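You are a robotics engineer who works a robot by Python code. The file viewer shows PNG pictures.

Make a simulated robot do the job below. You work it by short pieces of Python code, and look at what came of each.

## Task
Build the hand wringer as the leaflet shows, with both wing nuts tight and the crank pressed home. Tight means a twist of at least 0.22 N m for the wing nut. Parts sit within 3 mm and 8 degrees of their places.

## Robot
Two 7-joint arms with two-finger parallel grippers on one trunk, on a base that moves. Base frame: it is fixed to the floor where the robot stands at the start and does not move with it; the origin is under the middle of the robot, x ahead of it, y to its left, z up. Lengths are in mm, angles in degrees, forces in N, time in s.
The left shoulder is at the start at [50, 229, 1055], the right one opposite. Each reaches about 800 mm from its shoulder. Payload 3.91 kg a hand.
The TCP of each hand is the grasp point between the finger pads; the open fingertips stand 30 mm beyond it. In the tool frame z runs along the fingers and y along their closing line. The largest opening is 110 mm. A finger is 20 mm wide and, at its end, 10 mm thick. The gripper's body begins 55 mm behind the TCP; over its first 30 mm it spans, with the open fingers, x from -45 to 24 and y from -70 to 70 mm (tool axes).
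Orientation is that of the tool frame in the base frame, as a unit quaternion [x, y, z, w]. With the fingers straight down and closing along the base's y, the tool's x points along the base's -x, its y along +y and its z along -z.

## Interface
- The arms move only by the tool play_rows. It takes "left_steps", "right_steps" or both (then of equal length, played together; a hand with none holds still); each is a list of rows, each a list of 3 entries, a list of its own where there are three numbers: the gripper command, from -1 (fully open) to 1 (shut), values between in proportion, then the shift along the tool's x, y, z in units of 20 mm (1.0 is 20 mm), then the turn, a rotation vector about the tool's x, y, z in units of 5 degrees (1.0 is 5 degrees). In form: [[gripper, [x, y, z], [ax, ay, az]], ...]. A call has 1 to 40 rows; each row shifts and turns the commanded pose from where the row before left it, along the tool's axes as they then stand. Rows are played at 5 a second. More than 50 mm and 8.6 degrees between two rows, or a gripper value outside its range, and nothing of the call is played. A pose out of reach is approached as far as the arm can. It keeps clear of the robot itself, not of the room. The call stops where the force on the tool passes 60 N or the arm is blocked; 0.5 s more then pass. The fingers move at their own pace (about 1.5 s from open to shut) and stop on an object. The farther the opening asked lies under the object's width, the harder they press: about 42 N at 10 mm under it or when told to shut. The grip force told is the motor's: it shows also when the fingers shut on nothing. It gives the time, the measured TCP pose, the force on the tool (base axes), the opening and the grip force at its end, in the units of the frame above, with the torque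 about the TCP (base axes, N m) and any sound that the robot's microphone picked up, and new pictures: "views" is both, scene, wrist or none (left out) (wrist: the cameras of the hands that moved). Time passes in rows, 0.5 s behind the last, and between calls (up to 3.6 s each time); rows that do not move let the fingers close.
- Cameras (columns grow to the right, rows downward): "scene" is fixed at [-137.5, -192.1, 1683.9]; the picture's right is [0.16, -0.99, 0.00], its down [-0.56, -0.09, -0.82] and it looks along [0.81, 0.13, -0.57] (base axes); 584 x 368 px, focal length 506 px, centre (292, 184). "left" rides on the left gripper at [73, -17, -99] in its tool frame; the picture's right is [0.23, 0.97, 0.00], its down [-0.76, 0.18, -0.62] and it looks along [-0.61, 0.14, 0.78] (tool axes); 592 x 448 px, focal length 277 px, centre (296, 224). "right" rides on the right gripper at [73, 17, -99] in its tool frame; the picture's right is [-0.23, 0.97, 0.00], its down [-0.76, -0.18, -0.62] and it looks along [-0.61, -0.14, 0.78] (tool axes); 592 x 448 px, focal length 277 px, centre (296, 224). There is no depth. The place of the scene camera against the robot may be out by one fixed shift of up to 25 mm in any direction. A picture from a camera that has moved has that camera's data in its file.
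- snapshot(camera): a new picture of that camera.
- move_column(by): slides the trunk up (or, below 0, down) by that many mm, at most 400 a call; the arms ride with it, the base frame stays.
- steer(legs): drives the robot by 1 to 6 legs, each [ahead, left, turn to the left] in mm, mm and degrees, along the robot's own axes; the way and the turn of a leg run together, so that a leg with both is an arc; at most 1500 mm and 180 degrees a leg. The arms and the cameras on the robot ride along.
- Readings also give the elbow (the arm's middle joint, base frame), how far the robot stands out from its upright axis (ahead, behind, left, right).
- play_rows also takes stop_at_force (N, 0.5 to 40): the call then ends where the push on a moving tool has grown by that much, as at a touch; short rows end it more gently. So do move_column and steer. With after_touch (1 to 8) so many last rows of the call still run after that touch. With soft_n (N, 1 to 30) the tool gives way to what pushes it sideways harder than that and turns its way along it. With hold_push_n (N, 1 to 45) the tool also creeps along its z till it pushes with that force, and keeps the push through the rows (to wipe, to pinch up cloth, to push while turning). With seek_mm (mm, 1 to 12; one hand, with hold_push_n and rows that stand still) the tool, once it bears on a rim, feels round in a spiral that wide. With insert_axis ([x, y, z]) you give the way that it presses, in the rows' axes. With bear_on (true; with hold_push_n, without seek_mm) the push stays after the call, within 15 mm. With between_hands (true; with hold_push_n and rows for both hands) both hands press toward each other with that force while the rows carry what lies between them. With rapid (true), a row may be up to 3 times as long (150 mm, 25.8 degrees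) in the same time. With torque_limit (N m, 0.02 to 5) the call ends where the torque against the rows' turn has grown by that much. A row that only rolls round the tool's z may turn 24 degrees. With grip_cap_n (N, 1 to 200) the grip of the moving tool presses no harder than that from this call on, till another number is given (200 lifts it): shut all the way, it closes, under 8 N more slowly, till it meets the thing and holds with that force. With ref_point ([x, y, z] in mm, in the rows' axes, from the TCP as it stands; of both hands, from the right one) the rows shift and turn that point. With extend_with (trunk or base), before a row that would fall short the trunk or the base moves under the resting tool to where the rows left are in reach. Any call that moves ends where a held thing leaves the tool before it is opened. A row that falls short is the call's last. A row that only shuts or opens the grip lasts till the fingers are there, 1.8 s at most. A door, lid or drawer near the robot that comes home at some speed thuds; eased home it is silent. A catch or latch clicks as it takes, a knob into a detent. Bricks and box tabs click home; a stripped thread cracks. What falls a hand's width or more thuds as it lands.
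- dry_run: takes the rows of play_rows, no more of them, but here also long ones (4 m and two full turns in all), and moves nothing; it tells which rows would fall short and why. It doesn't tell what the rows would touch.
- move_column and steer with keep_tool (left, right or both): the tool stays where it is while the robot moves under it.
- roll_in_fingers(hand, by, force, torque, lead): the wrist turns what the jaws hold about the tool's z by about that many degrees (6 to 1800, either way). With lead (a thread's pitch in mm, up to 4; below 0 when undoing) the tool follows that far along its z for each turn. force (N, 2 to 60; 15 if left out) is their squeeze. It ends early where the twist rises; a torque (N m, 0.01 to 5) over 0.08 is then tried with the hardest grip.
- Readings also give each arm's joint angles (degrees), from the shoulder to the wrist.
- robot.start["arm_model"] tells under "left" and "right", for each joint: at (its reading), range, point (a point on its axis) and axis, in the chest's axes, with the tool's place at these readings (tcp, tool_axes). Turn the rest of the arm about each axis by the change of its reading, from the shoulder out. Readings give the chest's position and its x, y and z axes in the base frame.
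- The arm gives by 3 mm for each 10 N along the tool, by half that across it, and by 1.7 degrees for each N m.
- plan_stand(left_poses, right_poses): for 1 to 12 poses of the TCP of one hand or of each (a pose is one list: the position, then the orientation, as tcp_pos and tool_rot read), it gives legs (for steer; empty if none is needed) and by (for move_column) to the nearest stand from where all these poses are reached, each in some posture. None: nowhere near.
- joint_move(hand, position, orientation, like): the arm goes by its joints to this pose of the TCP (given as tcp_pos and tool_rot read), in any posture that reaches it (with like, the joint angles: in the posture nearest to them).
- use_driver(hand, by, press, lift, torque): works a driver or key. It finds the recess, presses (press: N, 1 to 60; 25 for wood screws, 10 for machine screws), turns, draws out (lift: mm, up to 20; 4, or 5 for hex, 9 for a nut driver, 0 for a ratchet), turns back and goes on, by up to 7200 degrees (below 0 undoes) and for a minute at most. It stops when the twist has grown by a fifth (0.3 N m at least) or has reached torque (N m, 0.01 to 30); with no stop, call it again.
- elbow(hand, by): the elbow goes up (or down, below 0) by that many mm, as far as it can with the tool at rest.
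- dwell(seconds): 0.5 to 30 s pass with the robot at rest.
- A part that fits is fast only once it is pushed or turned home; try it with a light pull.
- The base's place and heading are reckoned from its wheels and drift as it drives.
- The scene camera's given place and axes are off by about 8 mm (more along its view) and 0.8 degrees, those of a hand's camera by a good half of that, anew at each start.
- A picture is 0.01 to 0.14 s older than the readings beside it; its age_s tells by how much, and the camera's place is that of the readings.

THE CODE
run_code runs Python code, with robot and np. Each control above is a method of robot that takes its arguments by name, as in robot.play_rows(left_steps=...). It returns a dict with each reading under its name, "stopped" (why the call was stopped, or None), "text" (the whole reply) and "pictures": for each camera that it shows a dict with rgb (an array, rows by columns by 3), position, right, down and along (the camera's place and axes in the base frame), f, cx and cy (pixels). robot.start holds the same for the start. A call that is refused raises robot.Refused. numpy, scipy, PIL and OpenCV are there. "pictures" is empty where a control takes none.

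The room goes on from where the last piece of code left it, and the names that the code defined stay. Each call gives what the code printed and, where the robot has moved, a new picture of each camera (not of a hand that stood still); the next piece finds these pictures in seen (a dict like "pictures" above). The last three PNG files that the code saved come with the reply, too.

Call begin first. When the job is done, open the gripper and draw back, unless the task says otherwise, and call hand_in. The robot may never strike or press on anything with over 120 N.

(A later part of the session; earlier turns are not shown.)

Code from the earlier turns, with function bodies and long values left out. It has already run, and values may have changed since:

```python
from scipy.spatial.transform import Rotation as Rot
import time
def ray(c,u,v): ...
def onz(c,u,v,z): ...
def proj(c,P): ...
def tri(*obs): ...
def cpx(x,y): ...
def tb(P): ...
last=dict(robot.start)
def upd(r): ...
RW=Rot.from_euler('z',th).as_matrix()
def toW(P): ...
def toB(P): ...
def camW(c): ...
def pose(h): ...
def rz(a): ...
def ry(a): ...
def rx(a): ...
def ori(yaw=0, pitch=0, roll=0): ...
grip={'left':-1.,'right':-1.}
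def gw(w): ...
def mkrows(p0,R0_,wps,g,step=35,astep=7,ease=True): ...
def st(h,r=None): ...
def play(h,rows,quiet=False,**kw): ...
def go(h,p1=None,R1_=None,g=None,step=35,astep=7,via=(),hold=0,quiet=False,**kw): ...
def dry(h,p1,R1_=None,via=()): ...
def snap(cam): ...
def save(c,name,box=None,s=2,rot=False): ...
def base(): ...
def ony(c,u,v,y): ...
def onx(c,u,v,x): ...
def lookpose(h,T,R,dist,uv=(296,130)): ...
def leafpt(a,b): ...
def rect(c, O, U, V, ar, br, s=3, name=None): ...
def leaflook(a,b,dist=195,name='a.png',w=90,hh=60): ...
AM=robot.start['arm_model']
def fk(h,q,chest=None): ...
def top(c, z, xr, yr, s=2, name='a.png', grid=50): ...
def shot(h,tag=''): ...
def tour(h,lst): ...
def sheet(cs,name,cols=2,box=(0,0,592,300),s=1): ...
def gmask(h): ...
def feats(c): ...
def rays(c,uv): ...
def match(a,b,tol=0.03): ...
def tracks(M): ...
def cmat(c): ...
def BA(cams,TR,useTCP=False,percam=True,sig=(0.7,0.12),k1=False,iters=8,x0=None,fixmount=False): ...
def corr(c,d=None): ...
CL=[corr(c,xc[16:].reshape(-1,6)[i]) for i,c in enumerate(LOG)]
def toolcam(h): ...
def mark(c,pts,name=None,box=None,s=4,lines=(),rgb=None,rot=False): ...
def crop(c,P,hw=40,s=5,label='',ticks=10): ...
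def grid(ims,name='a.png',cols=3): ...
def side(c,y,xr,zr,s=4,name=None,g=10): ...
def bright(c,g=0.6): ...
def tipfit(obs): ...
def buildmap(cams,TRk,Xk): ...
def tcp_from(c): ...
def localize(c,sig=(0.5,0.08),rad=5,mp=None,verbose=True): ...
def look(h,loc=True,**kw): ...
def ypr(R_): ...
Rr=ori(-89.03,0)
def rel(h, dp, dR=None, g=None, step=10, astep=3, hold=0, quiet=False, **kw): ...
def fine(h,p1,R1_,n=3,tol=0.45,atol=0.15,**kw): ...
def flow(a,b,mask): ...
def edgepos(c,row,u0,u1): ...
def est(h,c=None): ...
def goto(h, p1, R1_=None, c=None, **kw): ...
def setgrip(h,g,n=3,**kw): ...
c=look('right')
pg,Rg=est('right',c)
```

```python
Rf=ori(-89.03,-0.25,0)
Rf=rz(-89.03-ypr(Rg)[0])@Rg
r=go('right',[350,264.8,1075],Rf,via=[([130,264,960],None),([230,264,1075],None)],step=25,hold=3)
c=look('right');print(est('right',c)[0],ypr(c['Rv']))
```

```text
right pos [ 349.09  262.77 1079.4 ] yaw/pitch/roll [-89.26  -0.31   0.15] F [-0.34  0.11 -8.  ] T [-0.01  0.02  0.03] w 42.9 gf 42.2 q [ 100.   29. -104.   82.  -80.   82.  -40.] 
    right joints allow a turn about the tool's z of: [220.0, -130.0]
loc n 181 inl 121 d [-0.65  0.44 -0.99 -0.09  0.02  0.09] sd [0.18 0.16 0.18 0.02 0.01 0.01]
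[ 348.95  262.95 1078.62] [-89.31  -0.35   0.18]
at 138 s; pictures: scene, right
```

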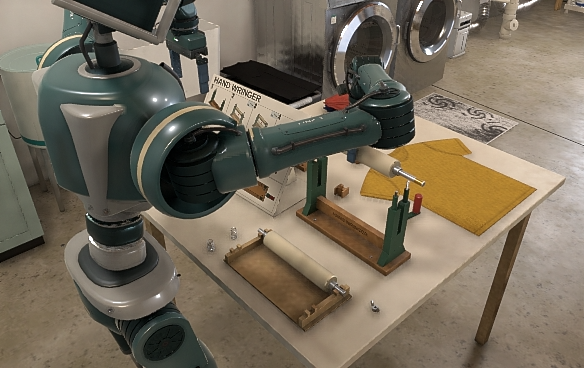

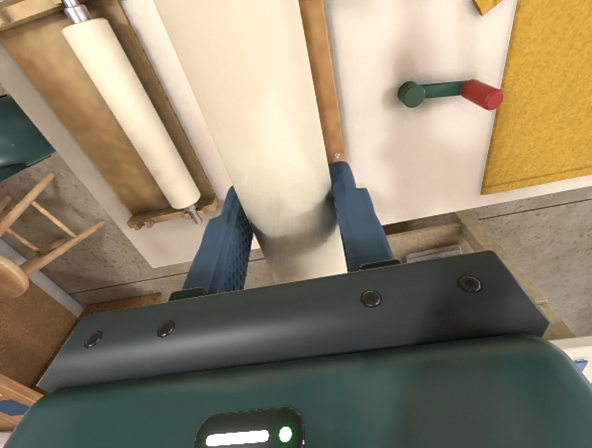

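```python
r=goto('right',[350,264.8,1008],Rf,c=c,step=8,hold=2,stop_at_force=5)
c=fine('right',[350.05,264.8,1006],Rf,n=2,tol=0.6,atol=0.25)
Rl=ori(0,35);pl=lookpose('left',[348,395,990],Rl,280,(296,130));print(pl)
r=go('left',pl,Rl,via=[([150,480,1120],None)],hold=2)
cl=look('left');grid([crop(bright(cl),[348,395,990],50,8)],'a.png',1)
```

```text
right pos [ 351.04  263.85 1006.9 ] yaw/pitch/roll [-89.1   -0.15  -0.05] F [ 0.1   0.98 -6.3 ] T [ 0.01  0.02 -0.02] w 42.9 gf 42.0 q [  95.   27. -108.   81.  -83.   75.  -40.] 
    right joints allow a turn about the tool's z of: [210.0, -130.0]
 fine e [-0.44  0.11 -1.52] ea [ 0.15  0.13 -0.03] inl 46 sd [0.25 0.25 0.25] d [-0.07  0.08 -0.16]
 fine e [ 0.35 -0.64  0.16] ea [-0.2  -0.29 -0.02] inl 48 sd [0.23 0.23 0.24] d [ 0.63  0.05 -0.55]
 fine e [ 0.6  -0.15 -0.81] ea [ 0.14  0.03 -0.05] inl 42 sd [0.24 0.28 0.22] d [-0.14 -0.18 -0.17]
[ 237.51  390.39 1113.17]
left pos [ 237.72  389.51 1111.9 ] yaw/pitch/roll [ 0.04 34.85 -0.08] F [0.11 0.34 0.4 ] T [0.04 0.01 0.02] w 110.1 gf 0.0 q [ 120.    7. -114.  117. -106.   71.  -66.] 
    left joints allow a turn about the tool's z of: [110.0, -260.0]
loc n 83 inl 64 d [ 0.58  0.29 -0.08  0.05 -0.02 -0.03] sd [0.28 0.26 0.27 0.04 0.05 0.04]
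at 148 s; pictures: scene, right, left, a.png
```

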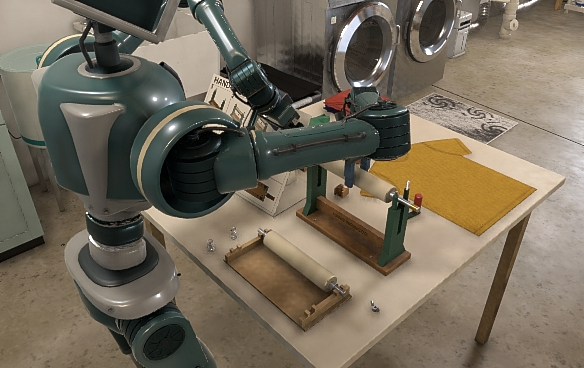

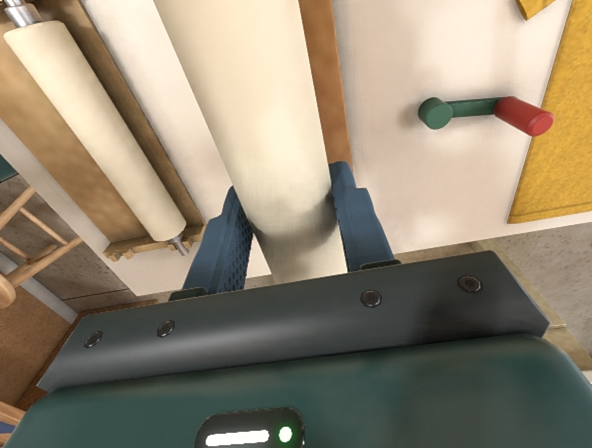

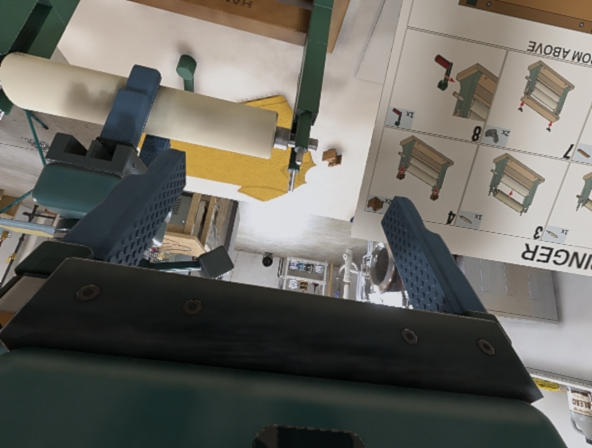

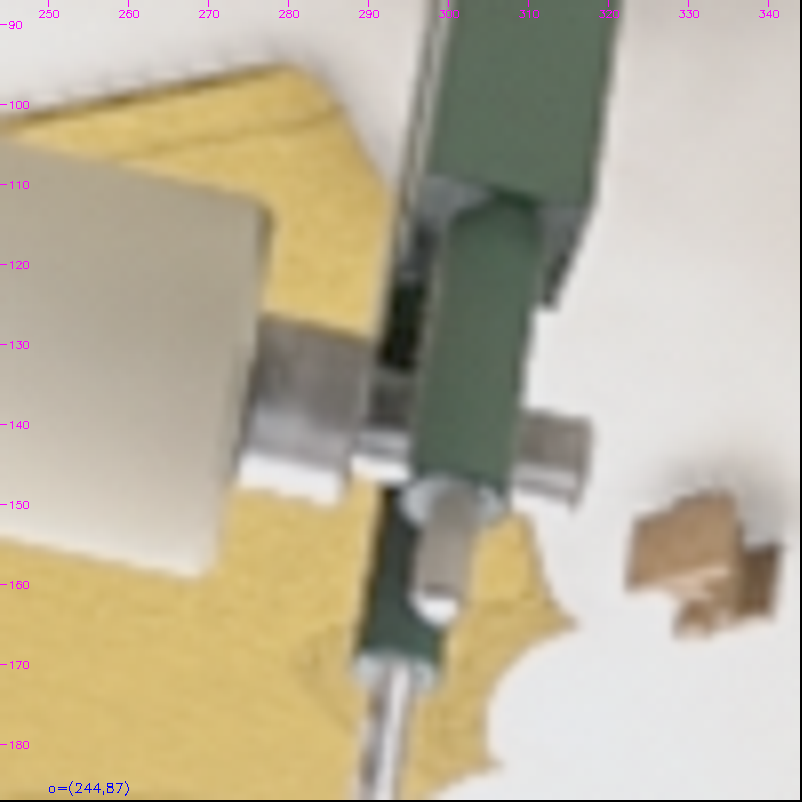

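```python
print('collar end',onx(cl,290,130,347.8),onx(cl,286.2,149.5,347.8),'body end',onx(cl,277.5,112.5,347.8),onx(cl,270,159,347.8),'shaft end',onx(cl,317,145,347.8))
print('upright inner corner',onx(cl,297.7,109,319.5),'outer',onx(cl,318,112,319.3))
```

```text
collar end [347.8  390.17 982.83] [ 347.8   389.7  1005.04] body end [347.8  375.12 966.43] [ 347.8   376.3  1018.72] shaft end [347.8  418.74 992.49]
upright inner corner [319.5  391.98 980.18] outer [319.3  410.38 978.21]
at 148 s; pictures: none, as the robot has not moved
```

```python
r=rel('right',[0.4,0.2,-40],step=3,hold=3,stop_at_force=4)
cl=look('left');grid([crop(bright(cl),[348,395,960],50,8)],'a.png',1)
```

```text
right pos [350.54 264.47 965.7 ] yaw/pitch/roll [-88.85   0.05  -0.15] F [-0.01 -0.14 -7.6 ] T [-0.01 -0.01  0.03] w 42.9 gf 41.5 q [  89.   26. -109.   78.  -86.   71.  -40.] 
    right joints allow a turn about the tool's z of: [210.0, -130.0]
loc n 93 inl 68 d [ 0.63  0.24 -0.22  0.07 -0.03 -0.03] sd [0.23 0.25 0.26 0.04 0.04 0.03]
at 151 s; pictures: scene, right, a.png
```

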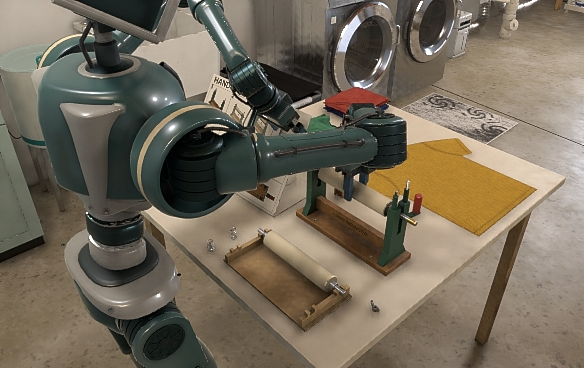

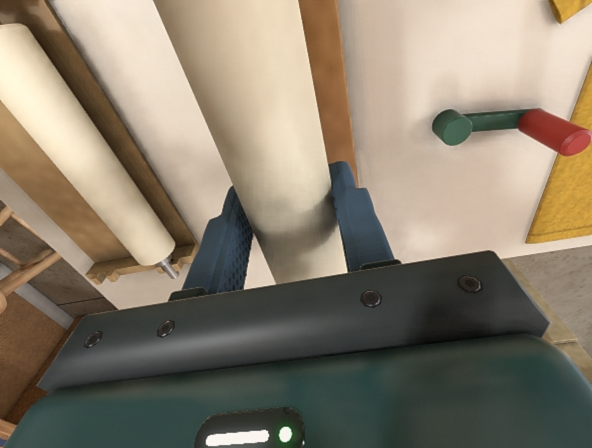

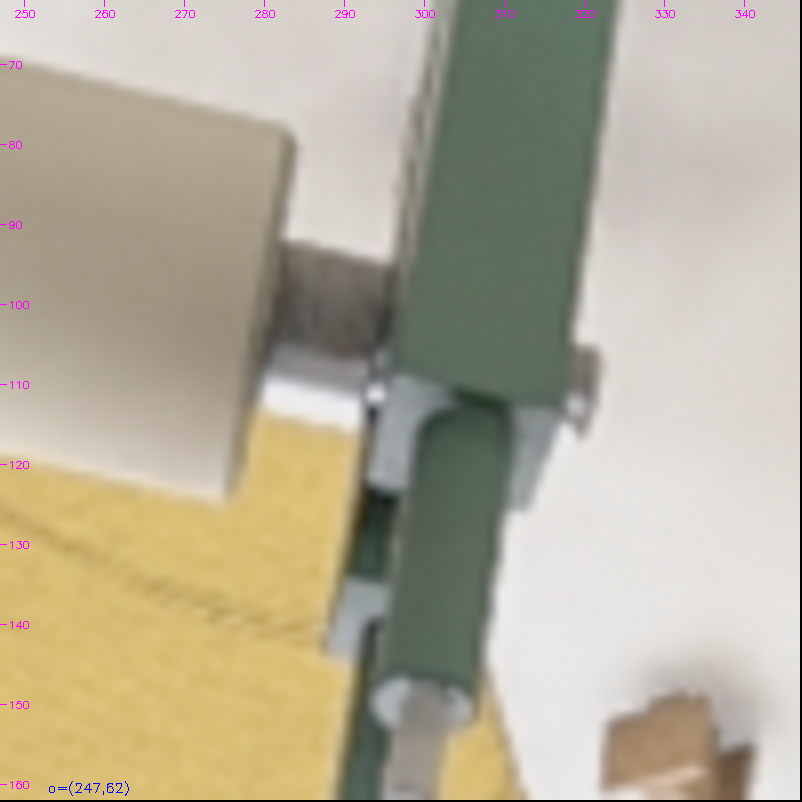

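```python
r=rel('right',[0,0,-42],step=5,hold=2,stop_at_force=5)
if not r['stopped']: r=rel('right',[0,0,-14],step=1.5,hold=3,stop_at_force=5)
r=upd(robot.dwell(seconds=0.6));st('right');print(est('right')[0])
```

```text
right pos [348.88 266.34 946.  ] yaw/pitch/roll [-88.85   0.1   -0.05] F [ 1.95 -1.76 -8.9 ] T [-0.02 -0.03  0.09] w 42.9 gf 42.0 q [  87.   25. -110.   77.  -88.   69.  -40.] STOP:stopped in row 7 (right hand): the force on the tool changed by as much as was asked; the commanded pose now lies on the row's line, as far along as the tool got
    right joints allow a turn about the tool's z of: [210.0, -130.0] | stopped in row 7 (right hand): the force on the tool changed by as much as was asked; the commanded pose now lies on the row's line, as far along as the tool got
right pos [348.8  266.28 946.5 ] yaw/pitch/roll [-88.85  -0.05  -0.1 ] F [ 4.42  0.12 -9.8 ] T [ 0.03 -0.12  0.04] w 42.9 gf 41.5 q [  87.   25. -110.   77.  -88.   69.  -40.] 
[349.2  266.18 945.95]
at 154 s; pictures: scene, right
```

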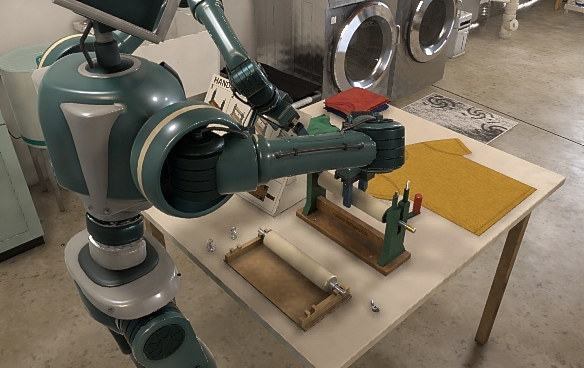

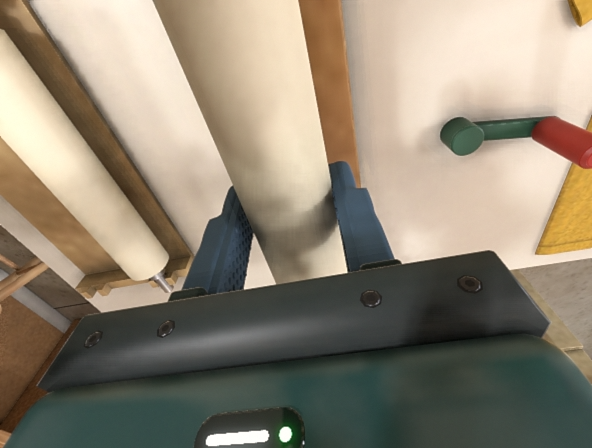

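```python
r=rel('right',[1.2,-0.5,0],hold=3)
r=rel('right',[0,0,-22],step=3,hold=3,stop_at_force=7)
if not r['stopped']: r=rel('right',[0,0,-13],step=1.5,hold=3,stop_at_force=7)
r=upd(robot.dwell(seconds=0.6));st('right');print(est('right')[0])
```

```text
right pos [349.64 263.35 947.3 ] yaw/pitch/roll [-88.95  -0.1   -0.21] F [-0.56  0.06 -7.3 ] T [ 0.01  0.01 -0.01] w 42.9 gf 41.5 q [  87.   25. -110.   77.  -87.   69.  -41.] 
    right joints allow a turn about the tool's z of: [210.0, -130.0]
right pos [350.03 265.09 926.1 ] yaw/pitch/roll [-88.95  -0.1   -0.21] F [-1.34  0.07 -7.8 ] T [-0.02 -0.    0.  ] w 42.9 gf 41.8 q [  85.   24. -110.   74.  -88.   67.  -41.] 
    right joints allow a turn about the tool's z of: [210.0, -130.0]
right pos [351.05 264.63 917.1 ] yaw/pitch/roll [-88.95   0.    -0.26] F [-1.01  0.6  -5.  ] T [-0.07  0.01 -0.03] w 42.9 gf 42.1 q [  84.   24. -110.   73.  -89.   67.  -41.] STOP:stopped in row 10 (right hand): the force on the tool changed by as much as was asked; the commanded pose now lies on the row's line, as far along as the tool got
    right joints allow a turn about the tool's z of: [210.0, -130.0] | stopped in row 10 (right hand): the force on the tool changed by as much as was asked; the commanded pose now lies on the row's line, as far along as the tool got
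right pos [351.05 264.63 917.1 ] yaw/pitch/roll [-88.95   0.    -0.26] F [-0.57  0.7  -4.6 ] T [-0.06 -0.   -0.01] w 42.9 gf 42.1 q [  84.   24. -110.   73.  -89.   67.  -41.] 
[350.85 265.03 916.96]
at 160 s; pictures: scene, right
```

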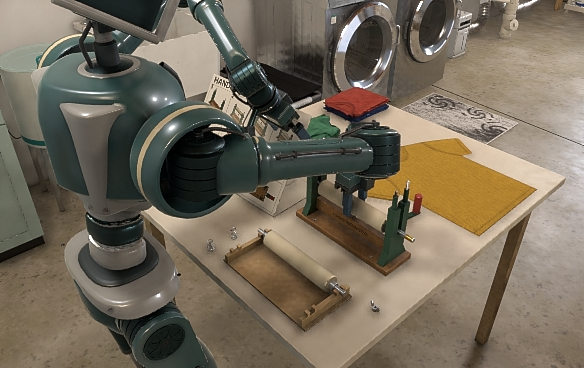

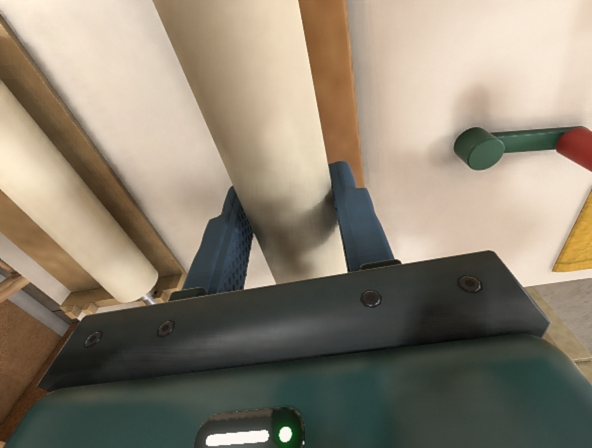

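```python
r=rel('right',[0,0,-0.8],hold=2)
r=setgrip('right',gw(64),n=4)
r=go('right',[350,265,1000],None,step=20)
r=go('right',[158.8,263,890],Rr,via=[([200,263,1000],None)],step=25,hold=2)
c=look('right');print(est('right',c)[0],ypr(c['Rv']))
r=goto('right',[158.8,263,846],Rr,c=c,step=8,hold=2,stop_at_force=8)
c=look('right');print(est('right',c)[0],ypr(c['Rv']))
```

```text
right pos [350.71 264.74 917.1 ] yaw/pitch/roll [-88.95   0.05  -0.15] F [ 1.12 -0.9  -5.3 ] T [-0.04 -0.03  0.  ] w 42.9 gf 42.0 q [  84.   24. -110.   74.  -89.   67.  -41.] 
    right joints allow a turn about the tool's z of: [210.0, -130.0]
right pos [349.22 265.46 916.9 ] yaw/pitch/roll [-88.95   0.05  -0.15] F [-0.28 -0.61  0.4 ] T [-0.05 -0.04 -0.02] w 64.3 gf 0.0 q [  84.   24. -110.   74.  -89.   67.  -41.] 
    right joints allow a turn about the tool's z of: [210.0, -130.0]
right pos [350.25 263.72 998.5 ] yaw/pitch/roll [-88.95   0.    -0.26] F [-0.55 -1.22  0.2 ] T [-0.02  0.01  0.01] w 64.3 gf 0.0 q [  92.   27. -107.   80.  -85.   75.  -40.] 
    right joints allow a turn about the tool's z of: [210.0, -130.0]
right pos [204.26 270.73 977.  ] yaw/pitch/roll [-95.26  -5.22  -4.15] F [-0.06  0.08 -0.5 ] T [ 0.04 -0.02  0.02] w 64.3 gf 0.1 q [  92.   41. -110.  114.  -91.   68.  -14.] STOP:stopped in row 12 (left hand): the force on the tool passed its limit at 63 N (the readings are from after the stop) (hand on the other arm); the commanded pose is now the measured one
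    right joints allow a turn about the tool's z of: [180.0, -150.0] | stops so far: 1, the hardest at 63 N | stopped in row 12 (left hand): the force on the tool passed its limit at 63 N (the readings are from after the stop) (hand on the other arm); the commanded pose is now the measured one
loc n 18 inl 5 d [-0.72 -0.03  0.51 -0.03  0.1  -0.04] sd [0.36 0.36 0.38 0.06 0.07 0.07]
[204.94 271.67 977.78] [-95.29  -5.29  -4.26]
right pos [204.74 271.25 973.9 ] yaw/pitch/roll [-93.56  -4.23  -2.53] F [ 1.77 -0.11  0.  ] T [ 0.1   0.11 -0.07] w 64.3 gf 0.2 q [  92.   40. -111.  114.  -93.   68.  -14.] STOP:stopped in row 3 (right hand): the force on the tool changed by as much as was asked (hand on the other arm); the commanded pose now lies on the row's line, as far along as the tool got
    right joints allow a turn about the tool's z of: [180.0, -150.0] | stops so far: 1, the hardest at 63 N | stopped in row 3 (right hand): the force on the tool changed by as much as was asked (hand on the other arm); the commanded pose now lies on the row's line, as far along as the tool got
loc n 24 inl 13 d [-0.15  0.6  -0.63  0.05  0.05  0.01] sd [0.23 0.28 0.33 0.05 0.04 0.04]
[205.34 271.01 974.09] [-93.59  -4.26  -2.61]
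at 169 s; hardest force stop 63 N; pictures: scene, right, left
```

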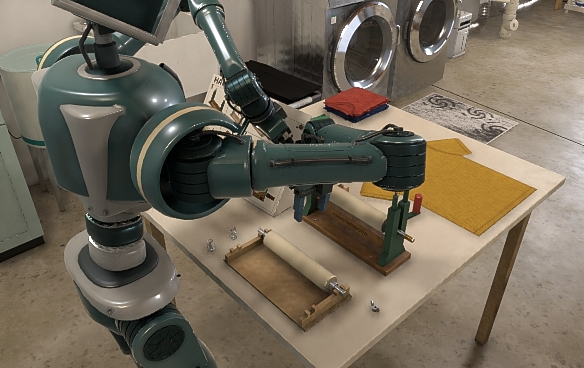

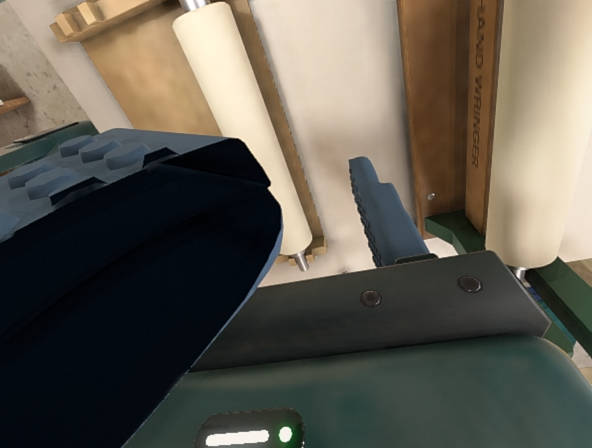

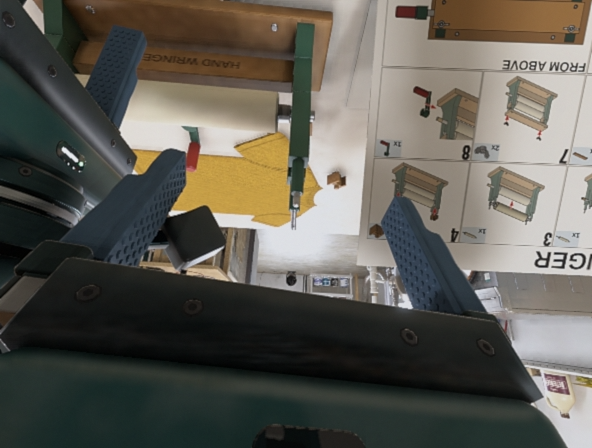

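```python
st('left');st('right')
pL,RL=pose('left');pR,RR=pose('right')
print('right cam',pR+RR@[73,17,-99])
for nm,v in [('tip',[0,-60,30]),('tcp level',[0,-62,0]),('root',[0,-62,-55]),('left cam',[73,-17,-99])]:
    P_=pL+RL@np.array(v,float);print(nm,P_,'in right tool',RR.T@(P_-pR))
save(seen['scene'],'a.png',(200,60,400,240),5)
```

```text
left pos [ 213.06  391.59 1088.2 ] yaw/pitch/roll [-9.03 30.84  5.41] F [-0.77  0.79 -0.3 ] T [ 0.01 -0.    0.  ] w 110.1 gf 0.0 q [ 118.    6. -115.  119. -105.   71.  -71.] 
right pos [204.74 271.25 973.9 ] yaw/pitch/roll [-93.56  -4.23  -2.53] F [ 1.77 -0.11  0.  ] T [ 0.1   0.11 -0.07] w 64.3 gf 0.2 q [  92.   40. -111.  114.  -93.   68.  -14.] 
right cam [ 230.13  335.35 1077.18]
tip [ 222.11  332.53 1057.7 ] in right tool [ 68.26  10.02 -79.5 ]
tcp level [ 206.32  330.16 1083.18] in right tool [  66.8    -6.7  -104.44]
root [ 177.79  329.44 1130.19] in right tool [  67.79  -37.18 -150.21]
left cam [  97.94  383.3  1134.02] in right tool [ 116.73 -120.15 -146.76]
at 169 s; pictures: a.png
```

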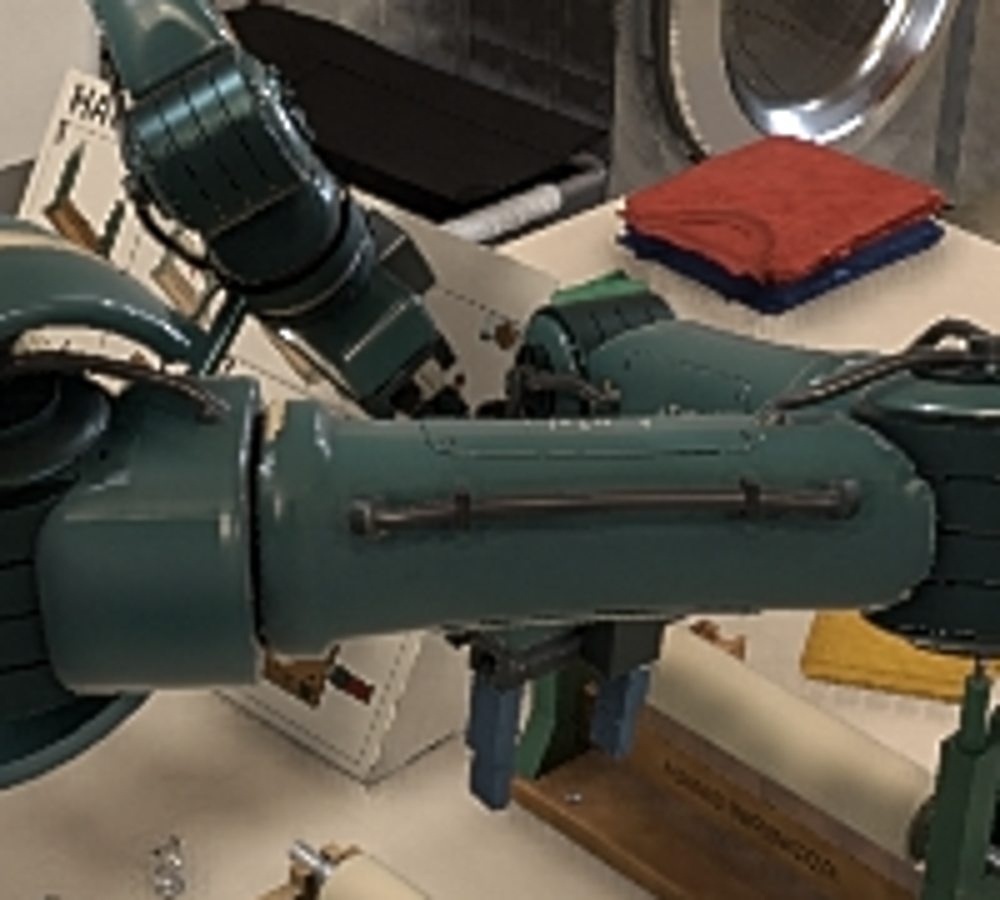

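```python
r=rel('right',[22,0,12],step=4,hold=1,stop_at_force=5)
if not r['stopped']:
    pL,RL=pose('left')
    r=go('left',pL-RL[:,2]*70,None,step=6,stop_at_force=5)
    if not r['stopped']:
        r=go('left',[130,650,1200],ori(0,10),step=20,via=[([170,470,1180],None)])
```

```text
right pos [227.19 270.46 986.9 ] yaw/pitch/roll [-93.55  -4.04  -2.36] F [-0.7   0.85 -1.  ] T [-0.03  0.    0.01] w 64.3 gf 0.1 q [  93.   40. -109.  110.  -90.   70.  -18.] 
    right joints allow a turn about the tool's z of: [190.0, -150.0] | stops so far: 1, the hardest at 63 N
left pos [ 177.13  389.9  1147.  ] yaw/pitch/roll [-8.74 30.99  5.27] F [ 1.02  0.96 -0.4 ] T [-0.01 -0.03  0.03] w 110.1 gf 0.1 q [ 125.    8. -106.  123.  -95.   76.  -71.] 
    left joints allow a turn about the tool's z of: [100.0, -250.0] | stops so far: 1, the hardest at 63 N
left pos [ 130.58  649.51 1199.5 ] yaw/pitch/roll [-0.31  9.94 -0.21] F [-0.39 -0.32 -1.2 ] T [ 0.06  0.02 -0.01] w 110.1 gf 0.0 q [ 136.   70. -107.  138.  -70.   92. -113.] 
    left joints allow a turn about the tool's z of: [60.0, -290.0] | stops so far: 1, the hardest at 63 N
at 179 s; pictures: scene, right, left
```

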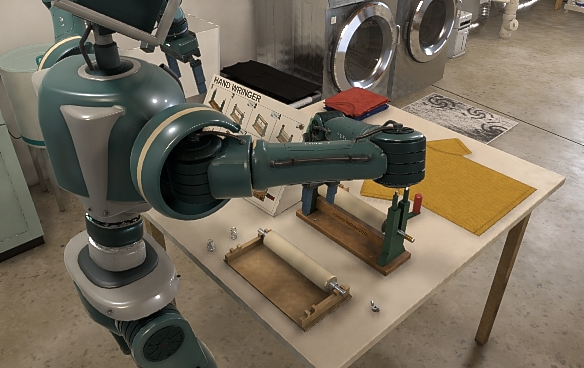

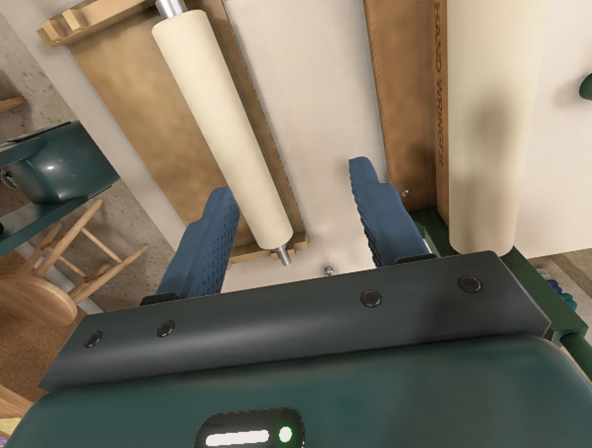

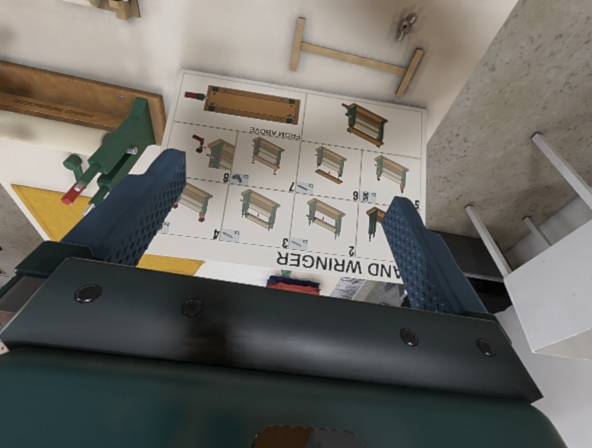

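```python
from scipy.spatial import cKDTree
def boxpts(x,y,z,d=12):
    ax=[np.linspace(a,b,max(2,int(np.ceil((b-a)/d))+1)) for a,b in(x,y,z)]
    G=np.stack(np.meshgrid(*ax,indexing='ij'),-1);m=np.zeros(G.shape[:3],bool);m[[0,-1]]=1;m[:,[0,-1]]=1;m[:,:,[0,-1]]=1
    return G[m]
def handpts(h,w):
    s=-1 if h=='left' else 1
    P_=[boxpts((-10,10),(w/2,w/2+10),(5,30),8),boxpts((-10,10),(w/2,w/2+17),(-55,5),10)]
    P_+=[p_*[1,-1,1] for p_ in P_]
    P_+=[boxpts((-45,24),(-70,70),(-85,-55)),boxpts((-48,40),(-70,70),(-135,-85)),boxpts((58,100),(17*s-22,17*s+22),(-135,-88)),boxpts((35,75),(17*s-12,17*s+12),(-160,-125)),boxpts((-45,45),(-45,45),(-240,-135),20)]
    return np.vstack(P_)
def ik(h,p1,R1_,q0,chest=None,it=30):
    q=np.array(q0,float);lo,hi=np.array(AM[h]['range']).T
    for k in range(it):
        p_,R_,pts=fk(h,q,chest);e=np.r_[p1-p_,300*Rot.from_matrix(R1_@R_.T).as_rotvec()]
        if np.linalg.norm(e)<0.5:break
        J=np.zeros((6,7))
        for i in range(7):
            dq=q.copy();dq[i]+=0.1;pp,RR_,_=fk(h,dq,chest);J[:,i]=np.r_[pp-p_,300*Rot.from_matrix(RR_@R_.T).as_rotvec()]/0.1
        free=np.ones(7)
        for _ in range(3):
            Jf=J*free;dq=Jf.T@np.linalg.solve(Jf@Jf.T+0.05*np.eye(6),e);bad=((q>=hi)&(dq>0))|((q<=lo)&(dq<0))
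            if not bad.any():break
            free[bad]=0
        q=np.clip(q+dq*min(1,15/max(np.abs(dq).max(),1e-9)),lo,hi)
    return q,np.linalg.norm(e),pts
def capsule(a,b,r,n=8):
    a=np.array(a);b=np.array(b);d=(b-a)/np.linalg.norm(b-a);u=np.cross(d,[0.1,0.2,1]);u/=np.linalg.norm(u);v=np.cross(d,u)
    ring=np.array([np.cos(t)*u+np.sin(t)*v for t in np.linspace(0,2*np.pi,n,endpoint=False)])*r
    return np.vstack([a+(b-a)*s+ring for s in np.linspace(-0.15,1,12)])
def lf(a,b): return LO2+np.outer(a,LU2)+np.outer(b,LV2)
ENV={}
def setenv():
    global LO2,LU2,LV2
    LO2=np.array([250,452,801.]);LU2=np.array([0,1.,0]);LV2=np.array([0.46,0,0.888])
    A_,B_=np.meshgrid(np.linspace(0,425,40),np.linspace(0,305,30))
    ENV['leaflet']=np.vstack([lf(A_.ravel(),B_.ravel())])
    for nm,(x,y) in {'upR':(352.3,131),'upL':(347.6,401.7)}.items():
        ENV[nm]=np.vstack([boxpts((x-29,x+29),(y-10,y+10),(801,980),6),boxpts((x-26,x-15),(y-6,y+6),(980,1027),4),boxpts((x+15,x+26),(y-6,y+6),(980,1038),4)])
    ENV['rollers']=boxpts((328,372),(150,380),(801,928),8)
    ENV['cradle']=boxpts((40,190),(110,415),(801,858),12)
setenv()
class Halt(Exception): pass
def check(h,wps,skip=(),w=None,arm=True):
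    p0,R0_=pose(h);o='left' if h=='right' else 'right';po,Ro=pose(o)
    w=max(last[h+'_width'],(1-grip[h])*55) if w is None else w
    HP=handpts(h,w);fo=fk(o,last[o+'_joint angles'])[2]
    E=dict(ENV);E['other']=np.vstack([handpts(o,last[o+'_width'])@Ro.T+po,capsule(fo[3],fo[5],50),capsule(fo[1],fo[3],55)])
    T_={k:cKDTree(v) for k,v in E.items() if k not in skip};best={k:1e9 for k in T_};best['table']=1e9;best_arm={k:1e9 for k in T_};q=last[h+'_joint angles']
    p_,R_=p0,R0_
    for p1,R1_ in wps:
        p1=np.array(p1,float);R1_=R_ if R1_ is None else R1_;rv=Rot.from_matrix(R_.T@R1_).as_rotvec()
        n=max(1,int(max(np.linalg.norm(p1-p_)/15,np.degrees(np.linalg.norm(rv))/7)))
        for k_,s in enumerate(np.linspace(0,1,n+1)[1:]):
            pp=p_+(p1-p_)*s;RR_=R_@Rot.from_rotvec(rv*s).as_matrix();Q=HP@RR_.T+pp
            for k,t in T_.items(): best[k]=min(best[k],t.query(Q,distance_upper_bound=100)[0].min())
            best['table']=min(best['table'],Q[:,2].min()-801.5)
            if arm and (k_%3==2 or s==1):
                q,e,pts=ik(h,pp,RR_,q,it=8);Q=np.vstack([capsule(pts[3],pts[5],48),capsule(pts[1],pts[3],55)])
                for k,t in T_.items(): best_arm[k]=min(best_arm[k],t.query(Q,distance_upper_bound=100)[0].min())
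        p_,R_=p1,R1_
    if 'table' in skip: best.pop('table')
    return {k:round(float(v)) for k,v in best.items() if v<60},{k:round(float(v)) for k,v in best_arm.items() if v<60}
_go=go
def go(h,p1=None,R1_=None,via=(),skip=(),margin=12,okstop=False,**kw):
    p0,_=pose(h);p1=p0 if p1 is None else p1
    if kw.get('g') is not None: grip[h]=kw['g']
    if skip!='all':
        a,b=check(h,list(via)+[(p1,R1_)],skip)
        if (a or b) and not kw.get('quiet'): print(' clearance',a,'arm',b)
        if any(v<(margin if k!='other' else 25) for k,v in a.items()) or any(v<12 for v in b.values()): raise Halt(f'too near {a} arm {b}')
    r=_go(h,p1,R1_,via=via,**kw)
    if (r['stopped'] and not okstop) or 'out of reach' in r['text']: raise Halt(r['text'].split('\n')[-1])
    return r
def rel(h,dp,dR=None,g=None,step=10,astep=3,hold=0,quiet=False,skip='all',**kw):
    p0,R0_=pose(h)
    return go(h,p0+np.array(dp,float),R0_ if dR is None else dR@R0_,g=g,step=step,astep=astep,hold=hold,quiet=quiet,skip=skip,**kw)
def st(h,r=None):
    p_,R_=pose(h)
    print(h,'pos',p_.round(1),'ypr',ypr(R_).round(1),'F',(RW.T@np.array(last[h+'_force'])).round(1),'T',RW.T@np.array(last[h+'_ft_torque']),'w',last[h+'_width'],'gf',last[h+'_finger_force'],'q',np.array(last[h+'_joint angles']).round(0))
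    if r:
        ex_=[l for l in r['text'].split('\n') if not any(l.startswith(k) for k in('left_','right_','clock','trunk travel','robot x','stands out','chest ','stops so far')) and 'joints allow' not in l]
        if ex_: print('   ',' | '.join(ex_))
t0=time.time()
r=go('right',[158.8,263,900],Rr,step=15,hold=2,via=[([190,263,970],Rr)]);print(time.time()-t0)
c=look('right');print(est('right',c)[0],ypr(c['Rv']))
r=goto('right',[158.8,263,846],Rr,c=c,step=8,hold=2,stop_at_force=8,skip=('cradle',))
c=look('right');print(est('right',c)[0],ypr(c['Rv']))
```

```text
clearance {'cradle': 12} arm {}
right pos [160.1 262.3 900.8] ypr [-88.8   0.1   0.1] F [-0.2 -0.2 -0.6] T [ 0.02 -0.01 -0.05] w 64.3 gf 0.0 q [  85.   38. -119.  119. -111.   64.   -6.]
1.965519905090332
loc n 31 inl 27 d [ 0.01  0.03 -0.07  0.07 -0.04  0.01] sd [0.49 0.49 0.49 0.05 0.03 0.04]
[159.85 261.95 901.41] [-88.96   0.03   0.17]
 clearance {'table': 14} arm {}
right pos [157.7 263.2 845.1] ypr [-88.8   0.1   0.1] F [-0.1  1.2  0.6] T [-0.01  0.03  0.01] w 64.3 gf 0.0 q [  78.   36. -121.  112. -117.   60.   -5.]
loc n 7 inl 6 d [ 0.03 -0.04 -0.01 -0.01 -0.02  0.04] sd [0.5  0.49 0.49 0.07 0.05 0.05]
[157.89 263.79 844.75] [-88.93   0.02   0.14]
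at 184 s; pictures: scene, right
```

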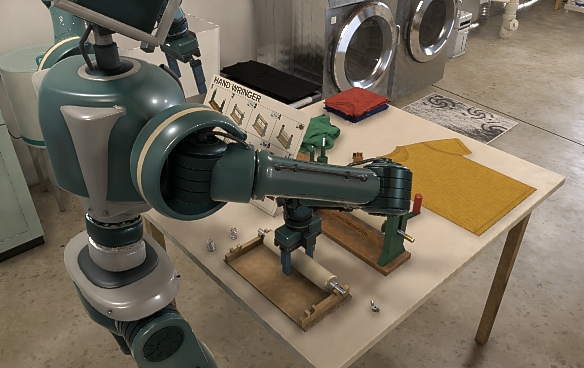

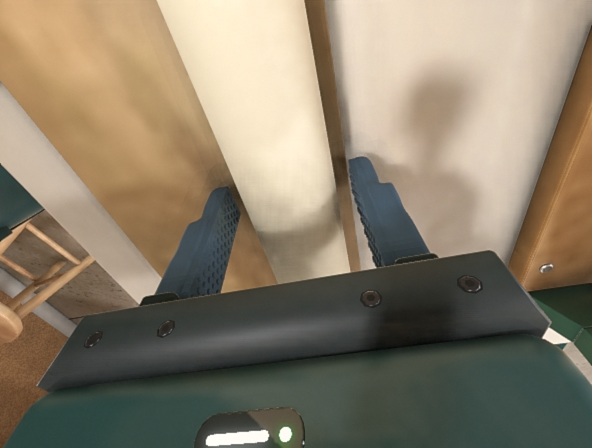

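```python
r=setgrip('right',1)
c=look('right');pg,Rg=est('right',c);print(pg,ypr(Rg))
r=rel('right',[0,0,60],hold=3)
Rf=rz(-89.03-ypr(Rg)[0])@Rg
Yt=266.2+(pg[1]-263.0);print(Yt)
r=go('right',[350,Yt,1075],Rf,via=[([230,Yt,1075],None)],step=25,hold=3)
c=look('right');print(est('right',c)[0],ypr(c['Rv']))
r=goto('right',[350.2,Yt,1006],Rf,c=c,step=8,hold=2,stop_at_force=5)
c=fine('right',[350.2,Yt,1005],Rf,n=2,tol=0.7,atol=0.3)
```

```text
right pos [159.2 264.1 845.1] ypr [-88.8  -0.1   0.3] F [ 2.5 -0.3 -0.2] T [ 0.03 -0.05 -0.01] w 43.6 gf 41.9 q [  78.   36. -121.  112. -117.   60.   -5.]
loc n 9 inl 7 d [-0.07  0.04  0.07 -0.01  0.07 -0.05] sd [0.5  0.49 0.49 0.06 0.05 0.05]
[159.58 263.03 845.3 ] [-88.96  -0.03   0.22]
right pos [159.6 264.9 904.2] ypr [-88.8  -0.    0. ] F [-0.9  0.6 -6.8] T [-0.01 -0.02 -0.04] w 43.6 gf 41.5 q [  85.   38. -118.  119. -110.   65.   -5.]
266.22678376944776
 clearance {'cradle': 30} arm {}
right pos [ 347.9  264.4 1075.7] ypr [-89.   -0.1   0.1] F [-0.7  0.2 -6.9] T [-0.01  0.   -0.01] w 43.6 gf 41.9 q [  99.   29. -103.   82.  -81.   82.  -40.]
loc n 152 inl 118 d [ 0.26  0.12 -0.09 -0.02  0.07  0.01] sd [0.23 0.16 0.23 0.02 0.01 0.01]
[ 348.61  264.96 1075.05] [-88.97   0.02   0.11]
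 clearance {'rollers': 49} arm {}
right pos [ 350.4  266.9 1006.8] ypr [-88.8  -0.1   0.1] F [-0.3 -0.1 -6.5] T [ 0.   -0.02  0.02] w 43.6 gf 41.6 q [  92.   27. -106.   80.  -86.   75.  -40.]
 fine e [-1.1  -0.03 -2.19] ea [ 0.05 -0.16 -0.09] inl 48 sd [0.22 0.21 0.22] d [-0.41  0.05 -0.74]
 fine e [ 0.41 -0.21  0.25] ea [-0.29  0.14  0.41] inl 46 sd [0.27 0.26 0.27] d [-0.52 -0.87 -0.72]
 fine e [-0.36  0.53  1.08] ea [ 0.37  0.13 -0.11] inl 46 sd [0.28 0.26 0.3 ] d [0.07 0.37 0.32]
at 197 s; pictures: scene, right
```

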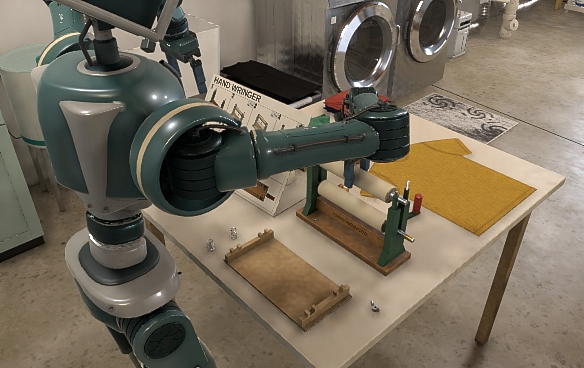

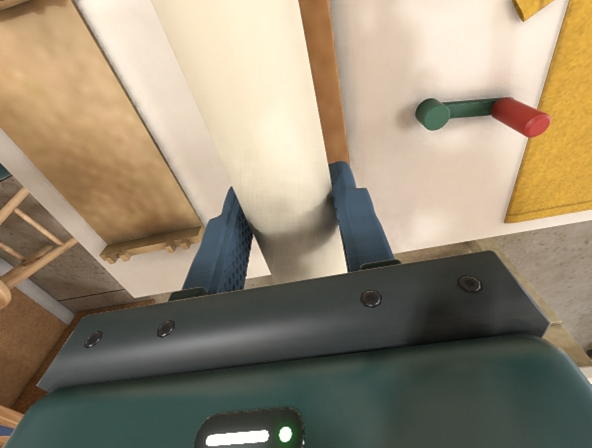

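```python
r=rel('right',[0,0.3,-36],step=3,hold=3,stop_at_force=6,okstop=True)
if not r['stopped']: r=rel('right',[0,0,-14],step=1.5,hold=3,stop_at_force=8,okstop=True)
r=upd(robot.dwell(seconds=0.6));st('right');print(est('right')[0])
```

```text
right pos [349.5 267.5 967.8] ypr [-88.8   0.4   0.3] F [-0.8 -0.5 -7. ] T [-0.   -0.01 -0.01] w 43.6 gf 41.1 q [  88.   26. -108.   78.  -88.   72.  -40.]
right pos [350.3 265.4 959.4] ypr [-89.    0.    0.4] F [-0.8 -0.4 -4.8] T [ 0.04  0.   -0.02] w 43.6 gf 41.8 q [  87.   26. -108.   77.  -89.   71.  -40.]
    stopped in row 10 (right hand): the force on the tool changed by as much as was asked; the commanded pose now lies on the row's line, as far along as the tool got
right pos [350.3 265.4 959.4] ypr [-89.    0.    0.4] F [-0.7 -0.1 -5.3] T [0.03 0.03 0.02] w 43.6 gf 41.7 q [  87.   26. -108.   77.  -89.   71.  -40.]
[350.62 265.31 959.29]
at 203 s; pictures: scene, right
```

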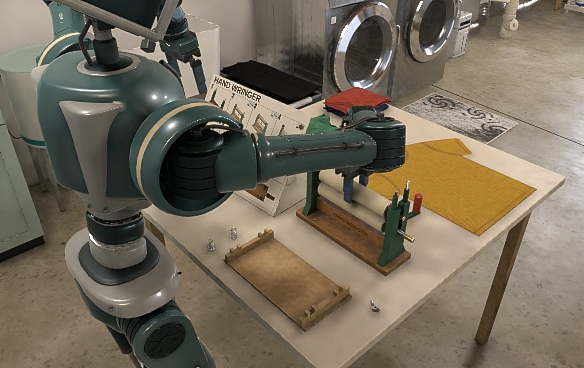

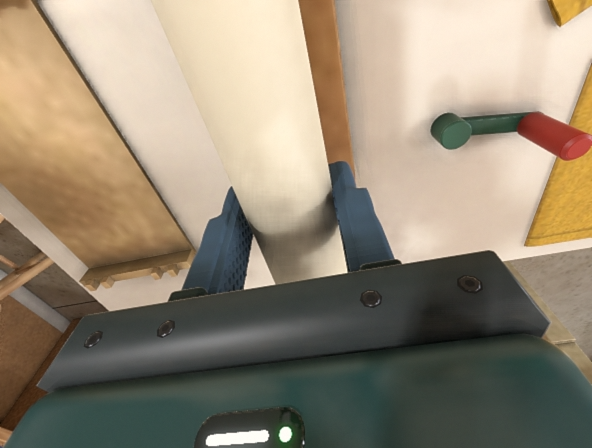

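```python
r=setgrip('right',gw(70),n=4)
r=rel('right',[0,0,110],step=20)
ENV['rollers']=boxpts((328,372),(150,380),(801,972),8);ENV['cradle']=boxpts((40,190),(110,415),(801,842),12)
r=go('right',[400,290,1120],ori(0,15),g=-1,hold=2)
c=look('right')
r=go('right',[470,340,1090],ori(10,25),hold=2)
c2=look('right')
grid([crop(bright(k),P_,30,8) for P_ in([465,408,815],[640,505,815]) for k in(c,c2)],'a.png',2)
```

```text
right pos [350.2 265.5 959.3] ypr [-89.    0.    0.4] F [-0.2 -0.2  0.4] T [ 0.01 -0.03  0.01] w 70.3 gf 0.1 q [  87.   26. -108.   77.  -89.   71.  -40.]
right pos [ 350.5  266.6 1071.4] ypr [-89.    0.    0.4] F [0.6 0.9 0.1] T [ 0.02  0.   -0.02] w 70.3 gf 0.1 q [  97.   28. -102.   82.  -83.   82.  -40.]
right pos [ 400.3  289.2 1117.5] ypr [-0.1 15.2  0.1] F [-0.1  0.6  0.5] T [ 0.01 -0.01 -0.02] w 110.0 gf 0.0 q [ 101.   25. -101.   80.  -91.   77. -125.]
loc n 280 inl 230 d [-1.32 -0.08 -0.49 -0.    0.08  0.05] sd [0.2  0.16 0.21 0.02 0.03 0.02]
right pos [ 468.9  340.4 1089.7] ypr [10.3 24.8 -0.3] F [-0.3 -0.5 -0.7] T [-0.01  0.01  0.01] w 110.0 gf 0.1 q [  95.   14. -100.   63.  -98.   65. -139.]
loc n 332 inl 279 d [ 0.57  1.03 -0.73  0.03  0.01 -0.02] sd [0.14 0.11 0.17 0.01 0.02 0.01]
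at 212 s; pictures: scene, right, a.png
```

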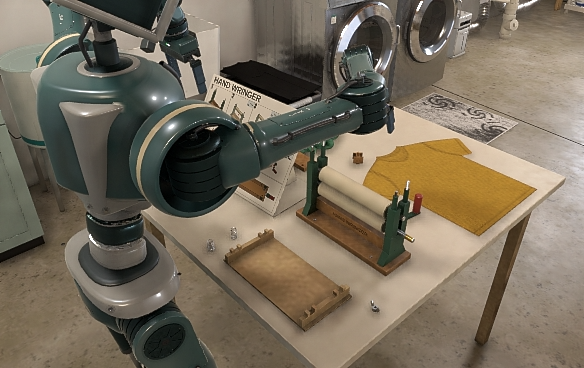

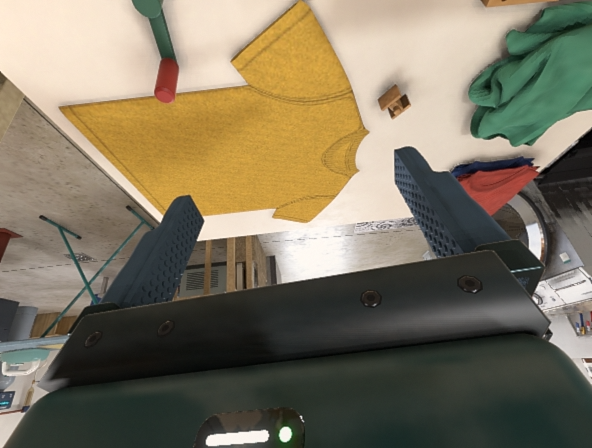

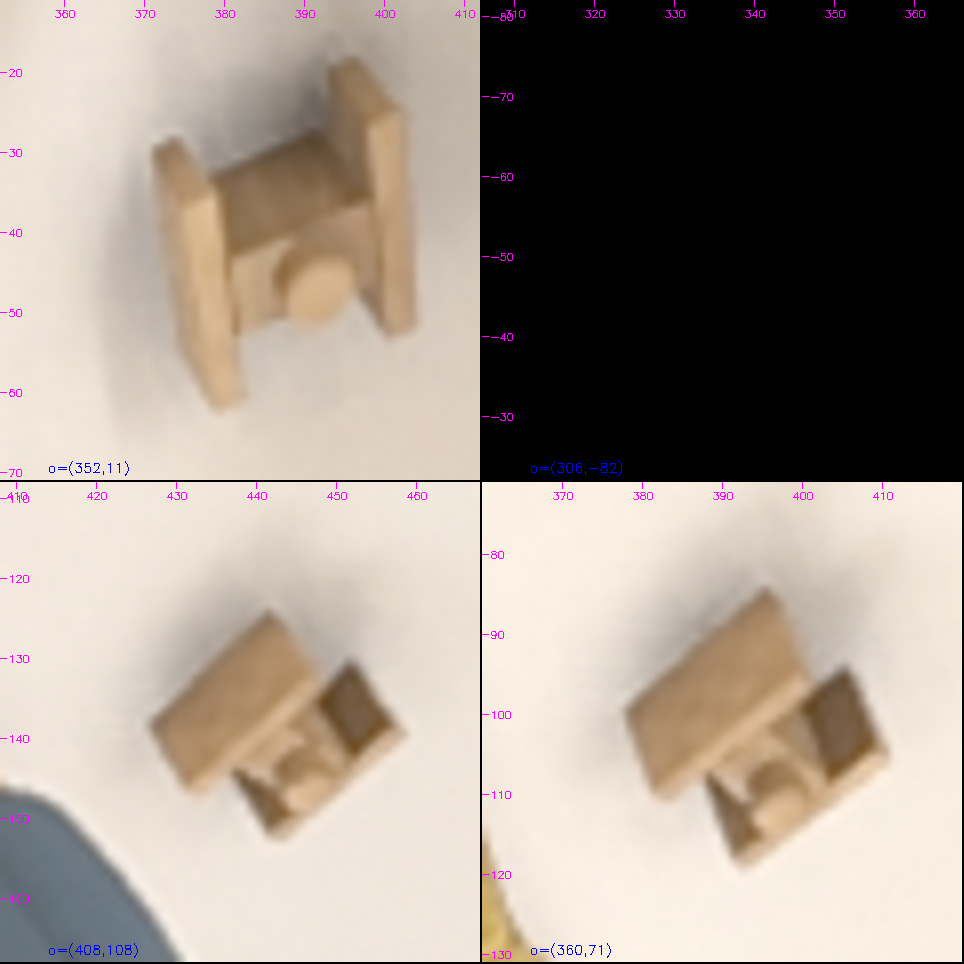

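```python
cB1=c;cB2=c2
V1=[CL[0],CL[7],CL[8],CL[16],CL[17],cB1]
grid([crop(bright(k,0.9),[465,408,815],28,9,str(i),5) for i,k in enumerate(V1)],'a.png',3)
```

```text
at 212 s; pictures: a.png
```

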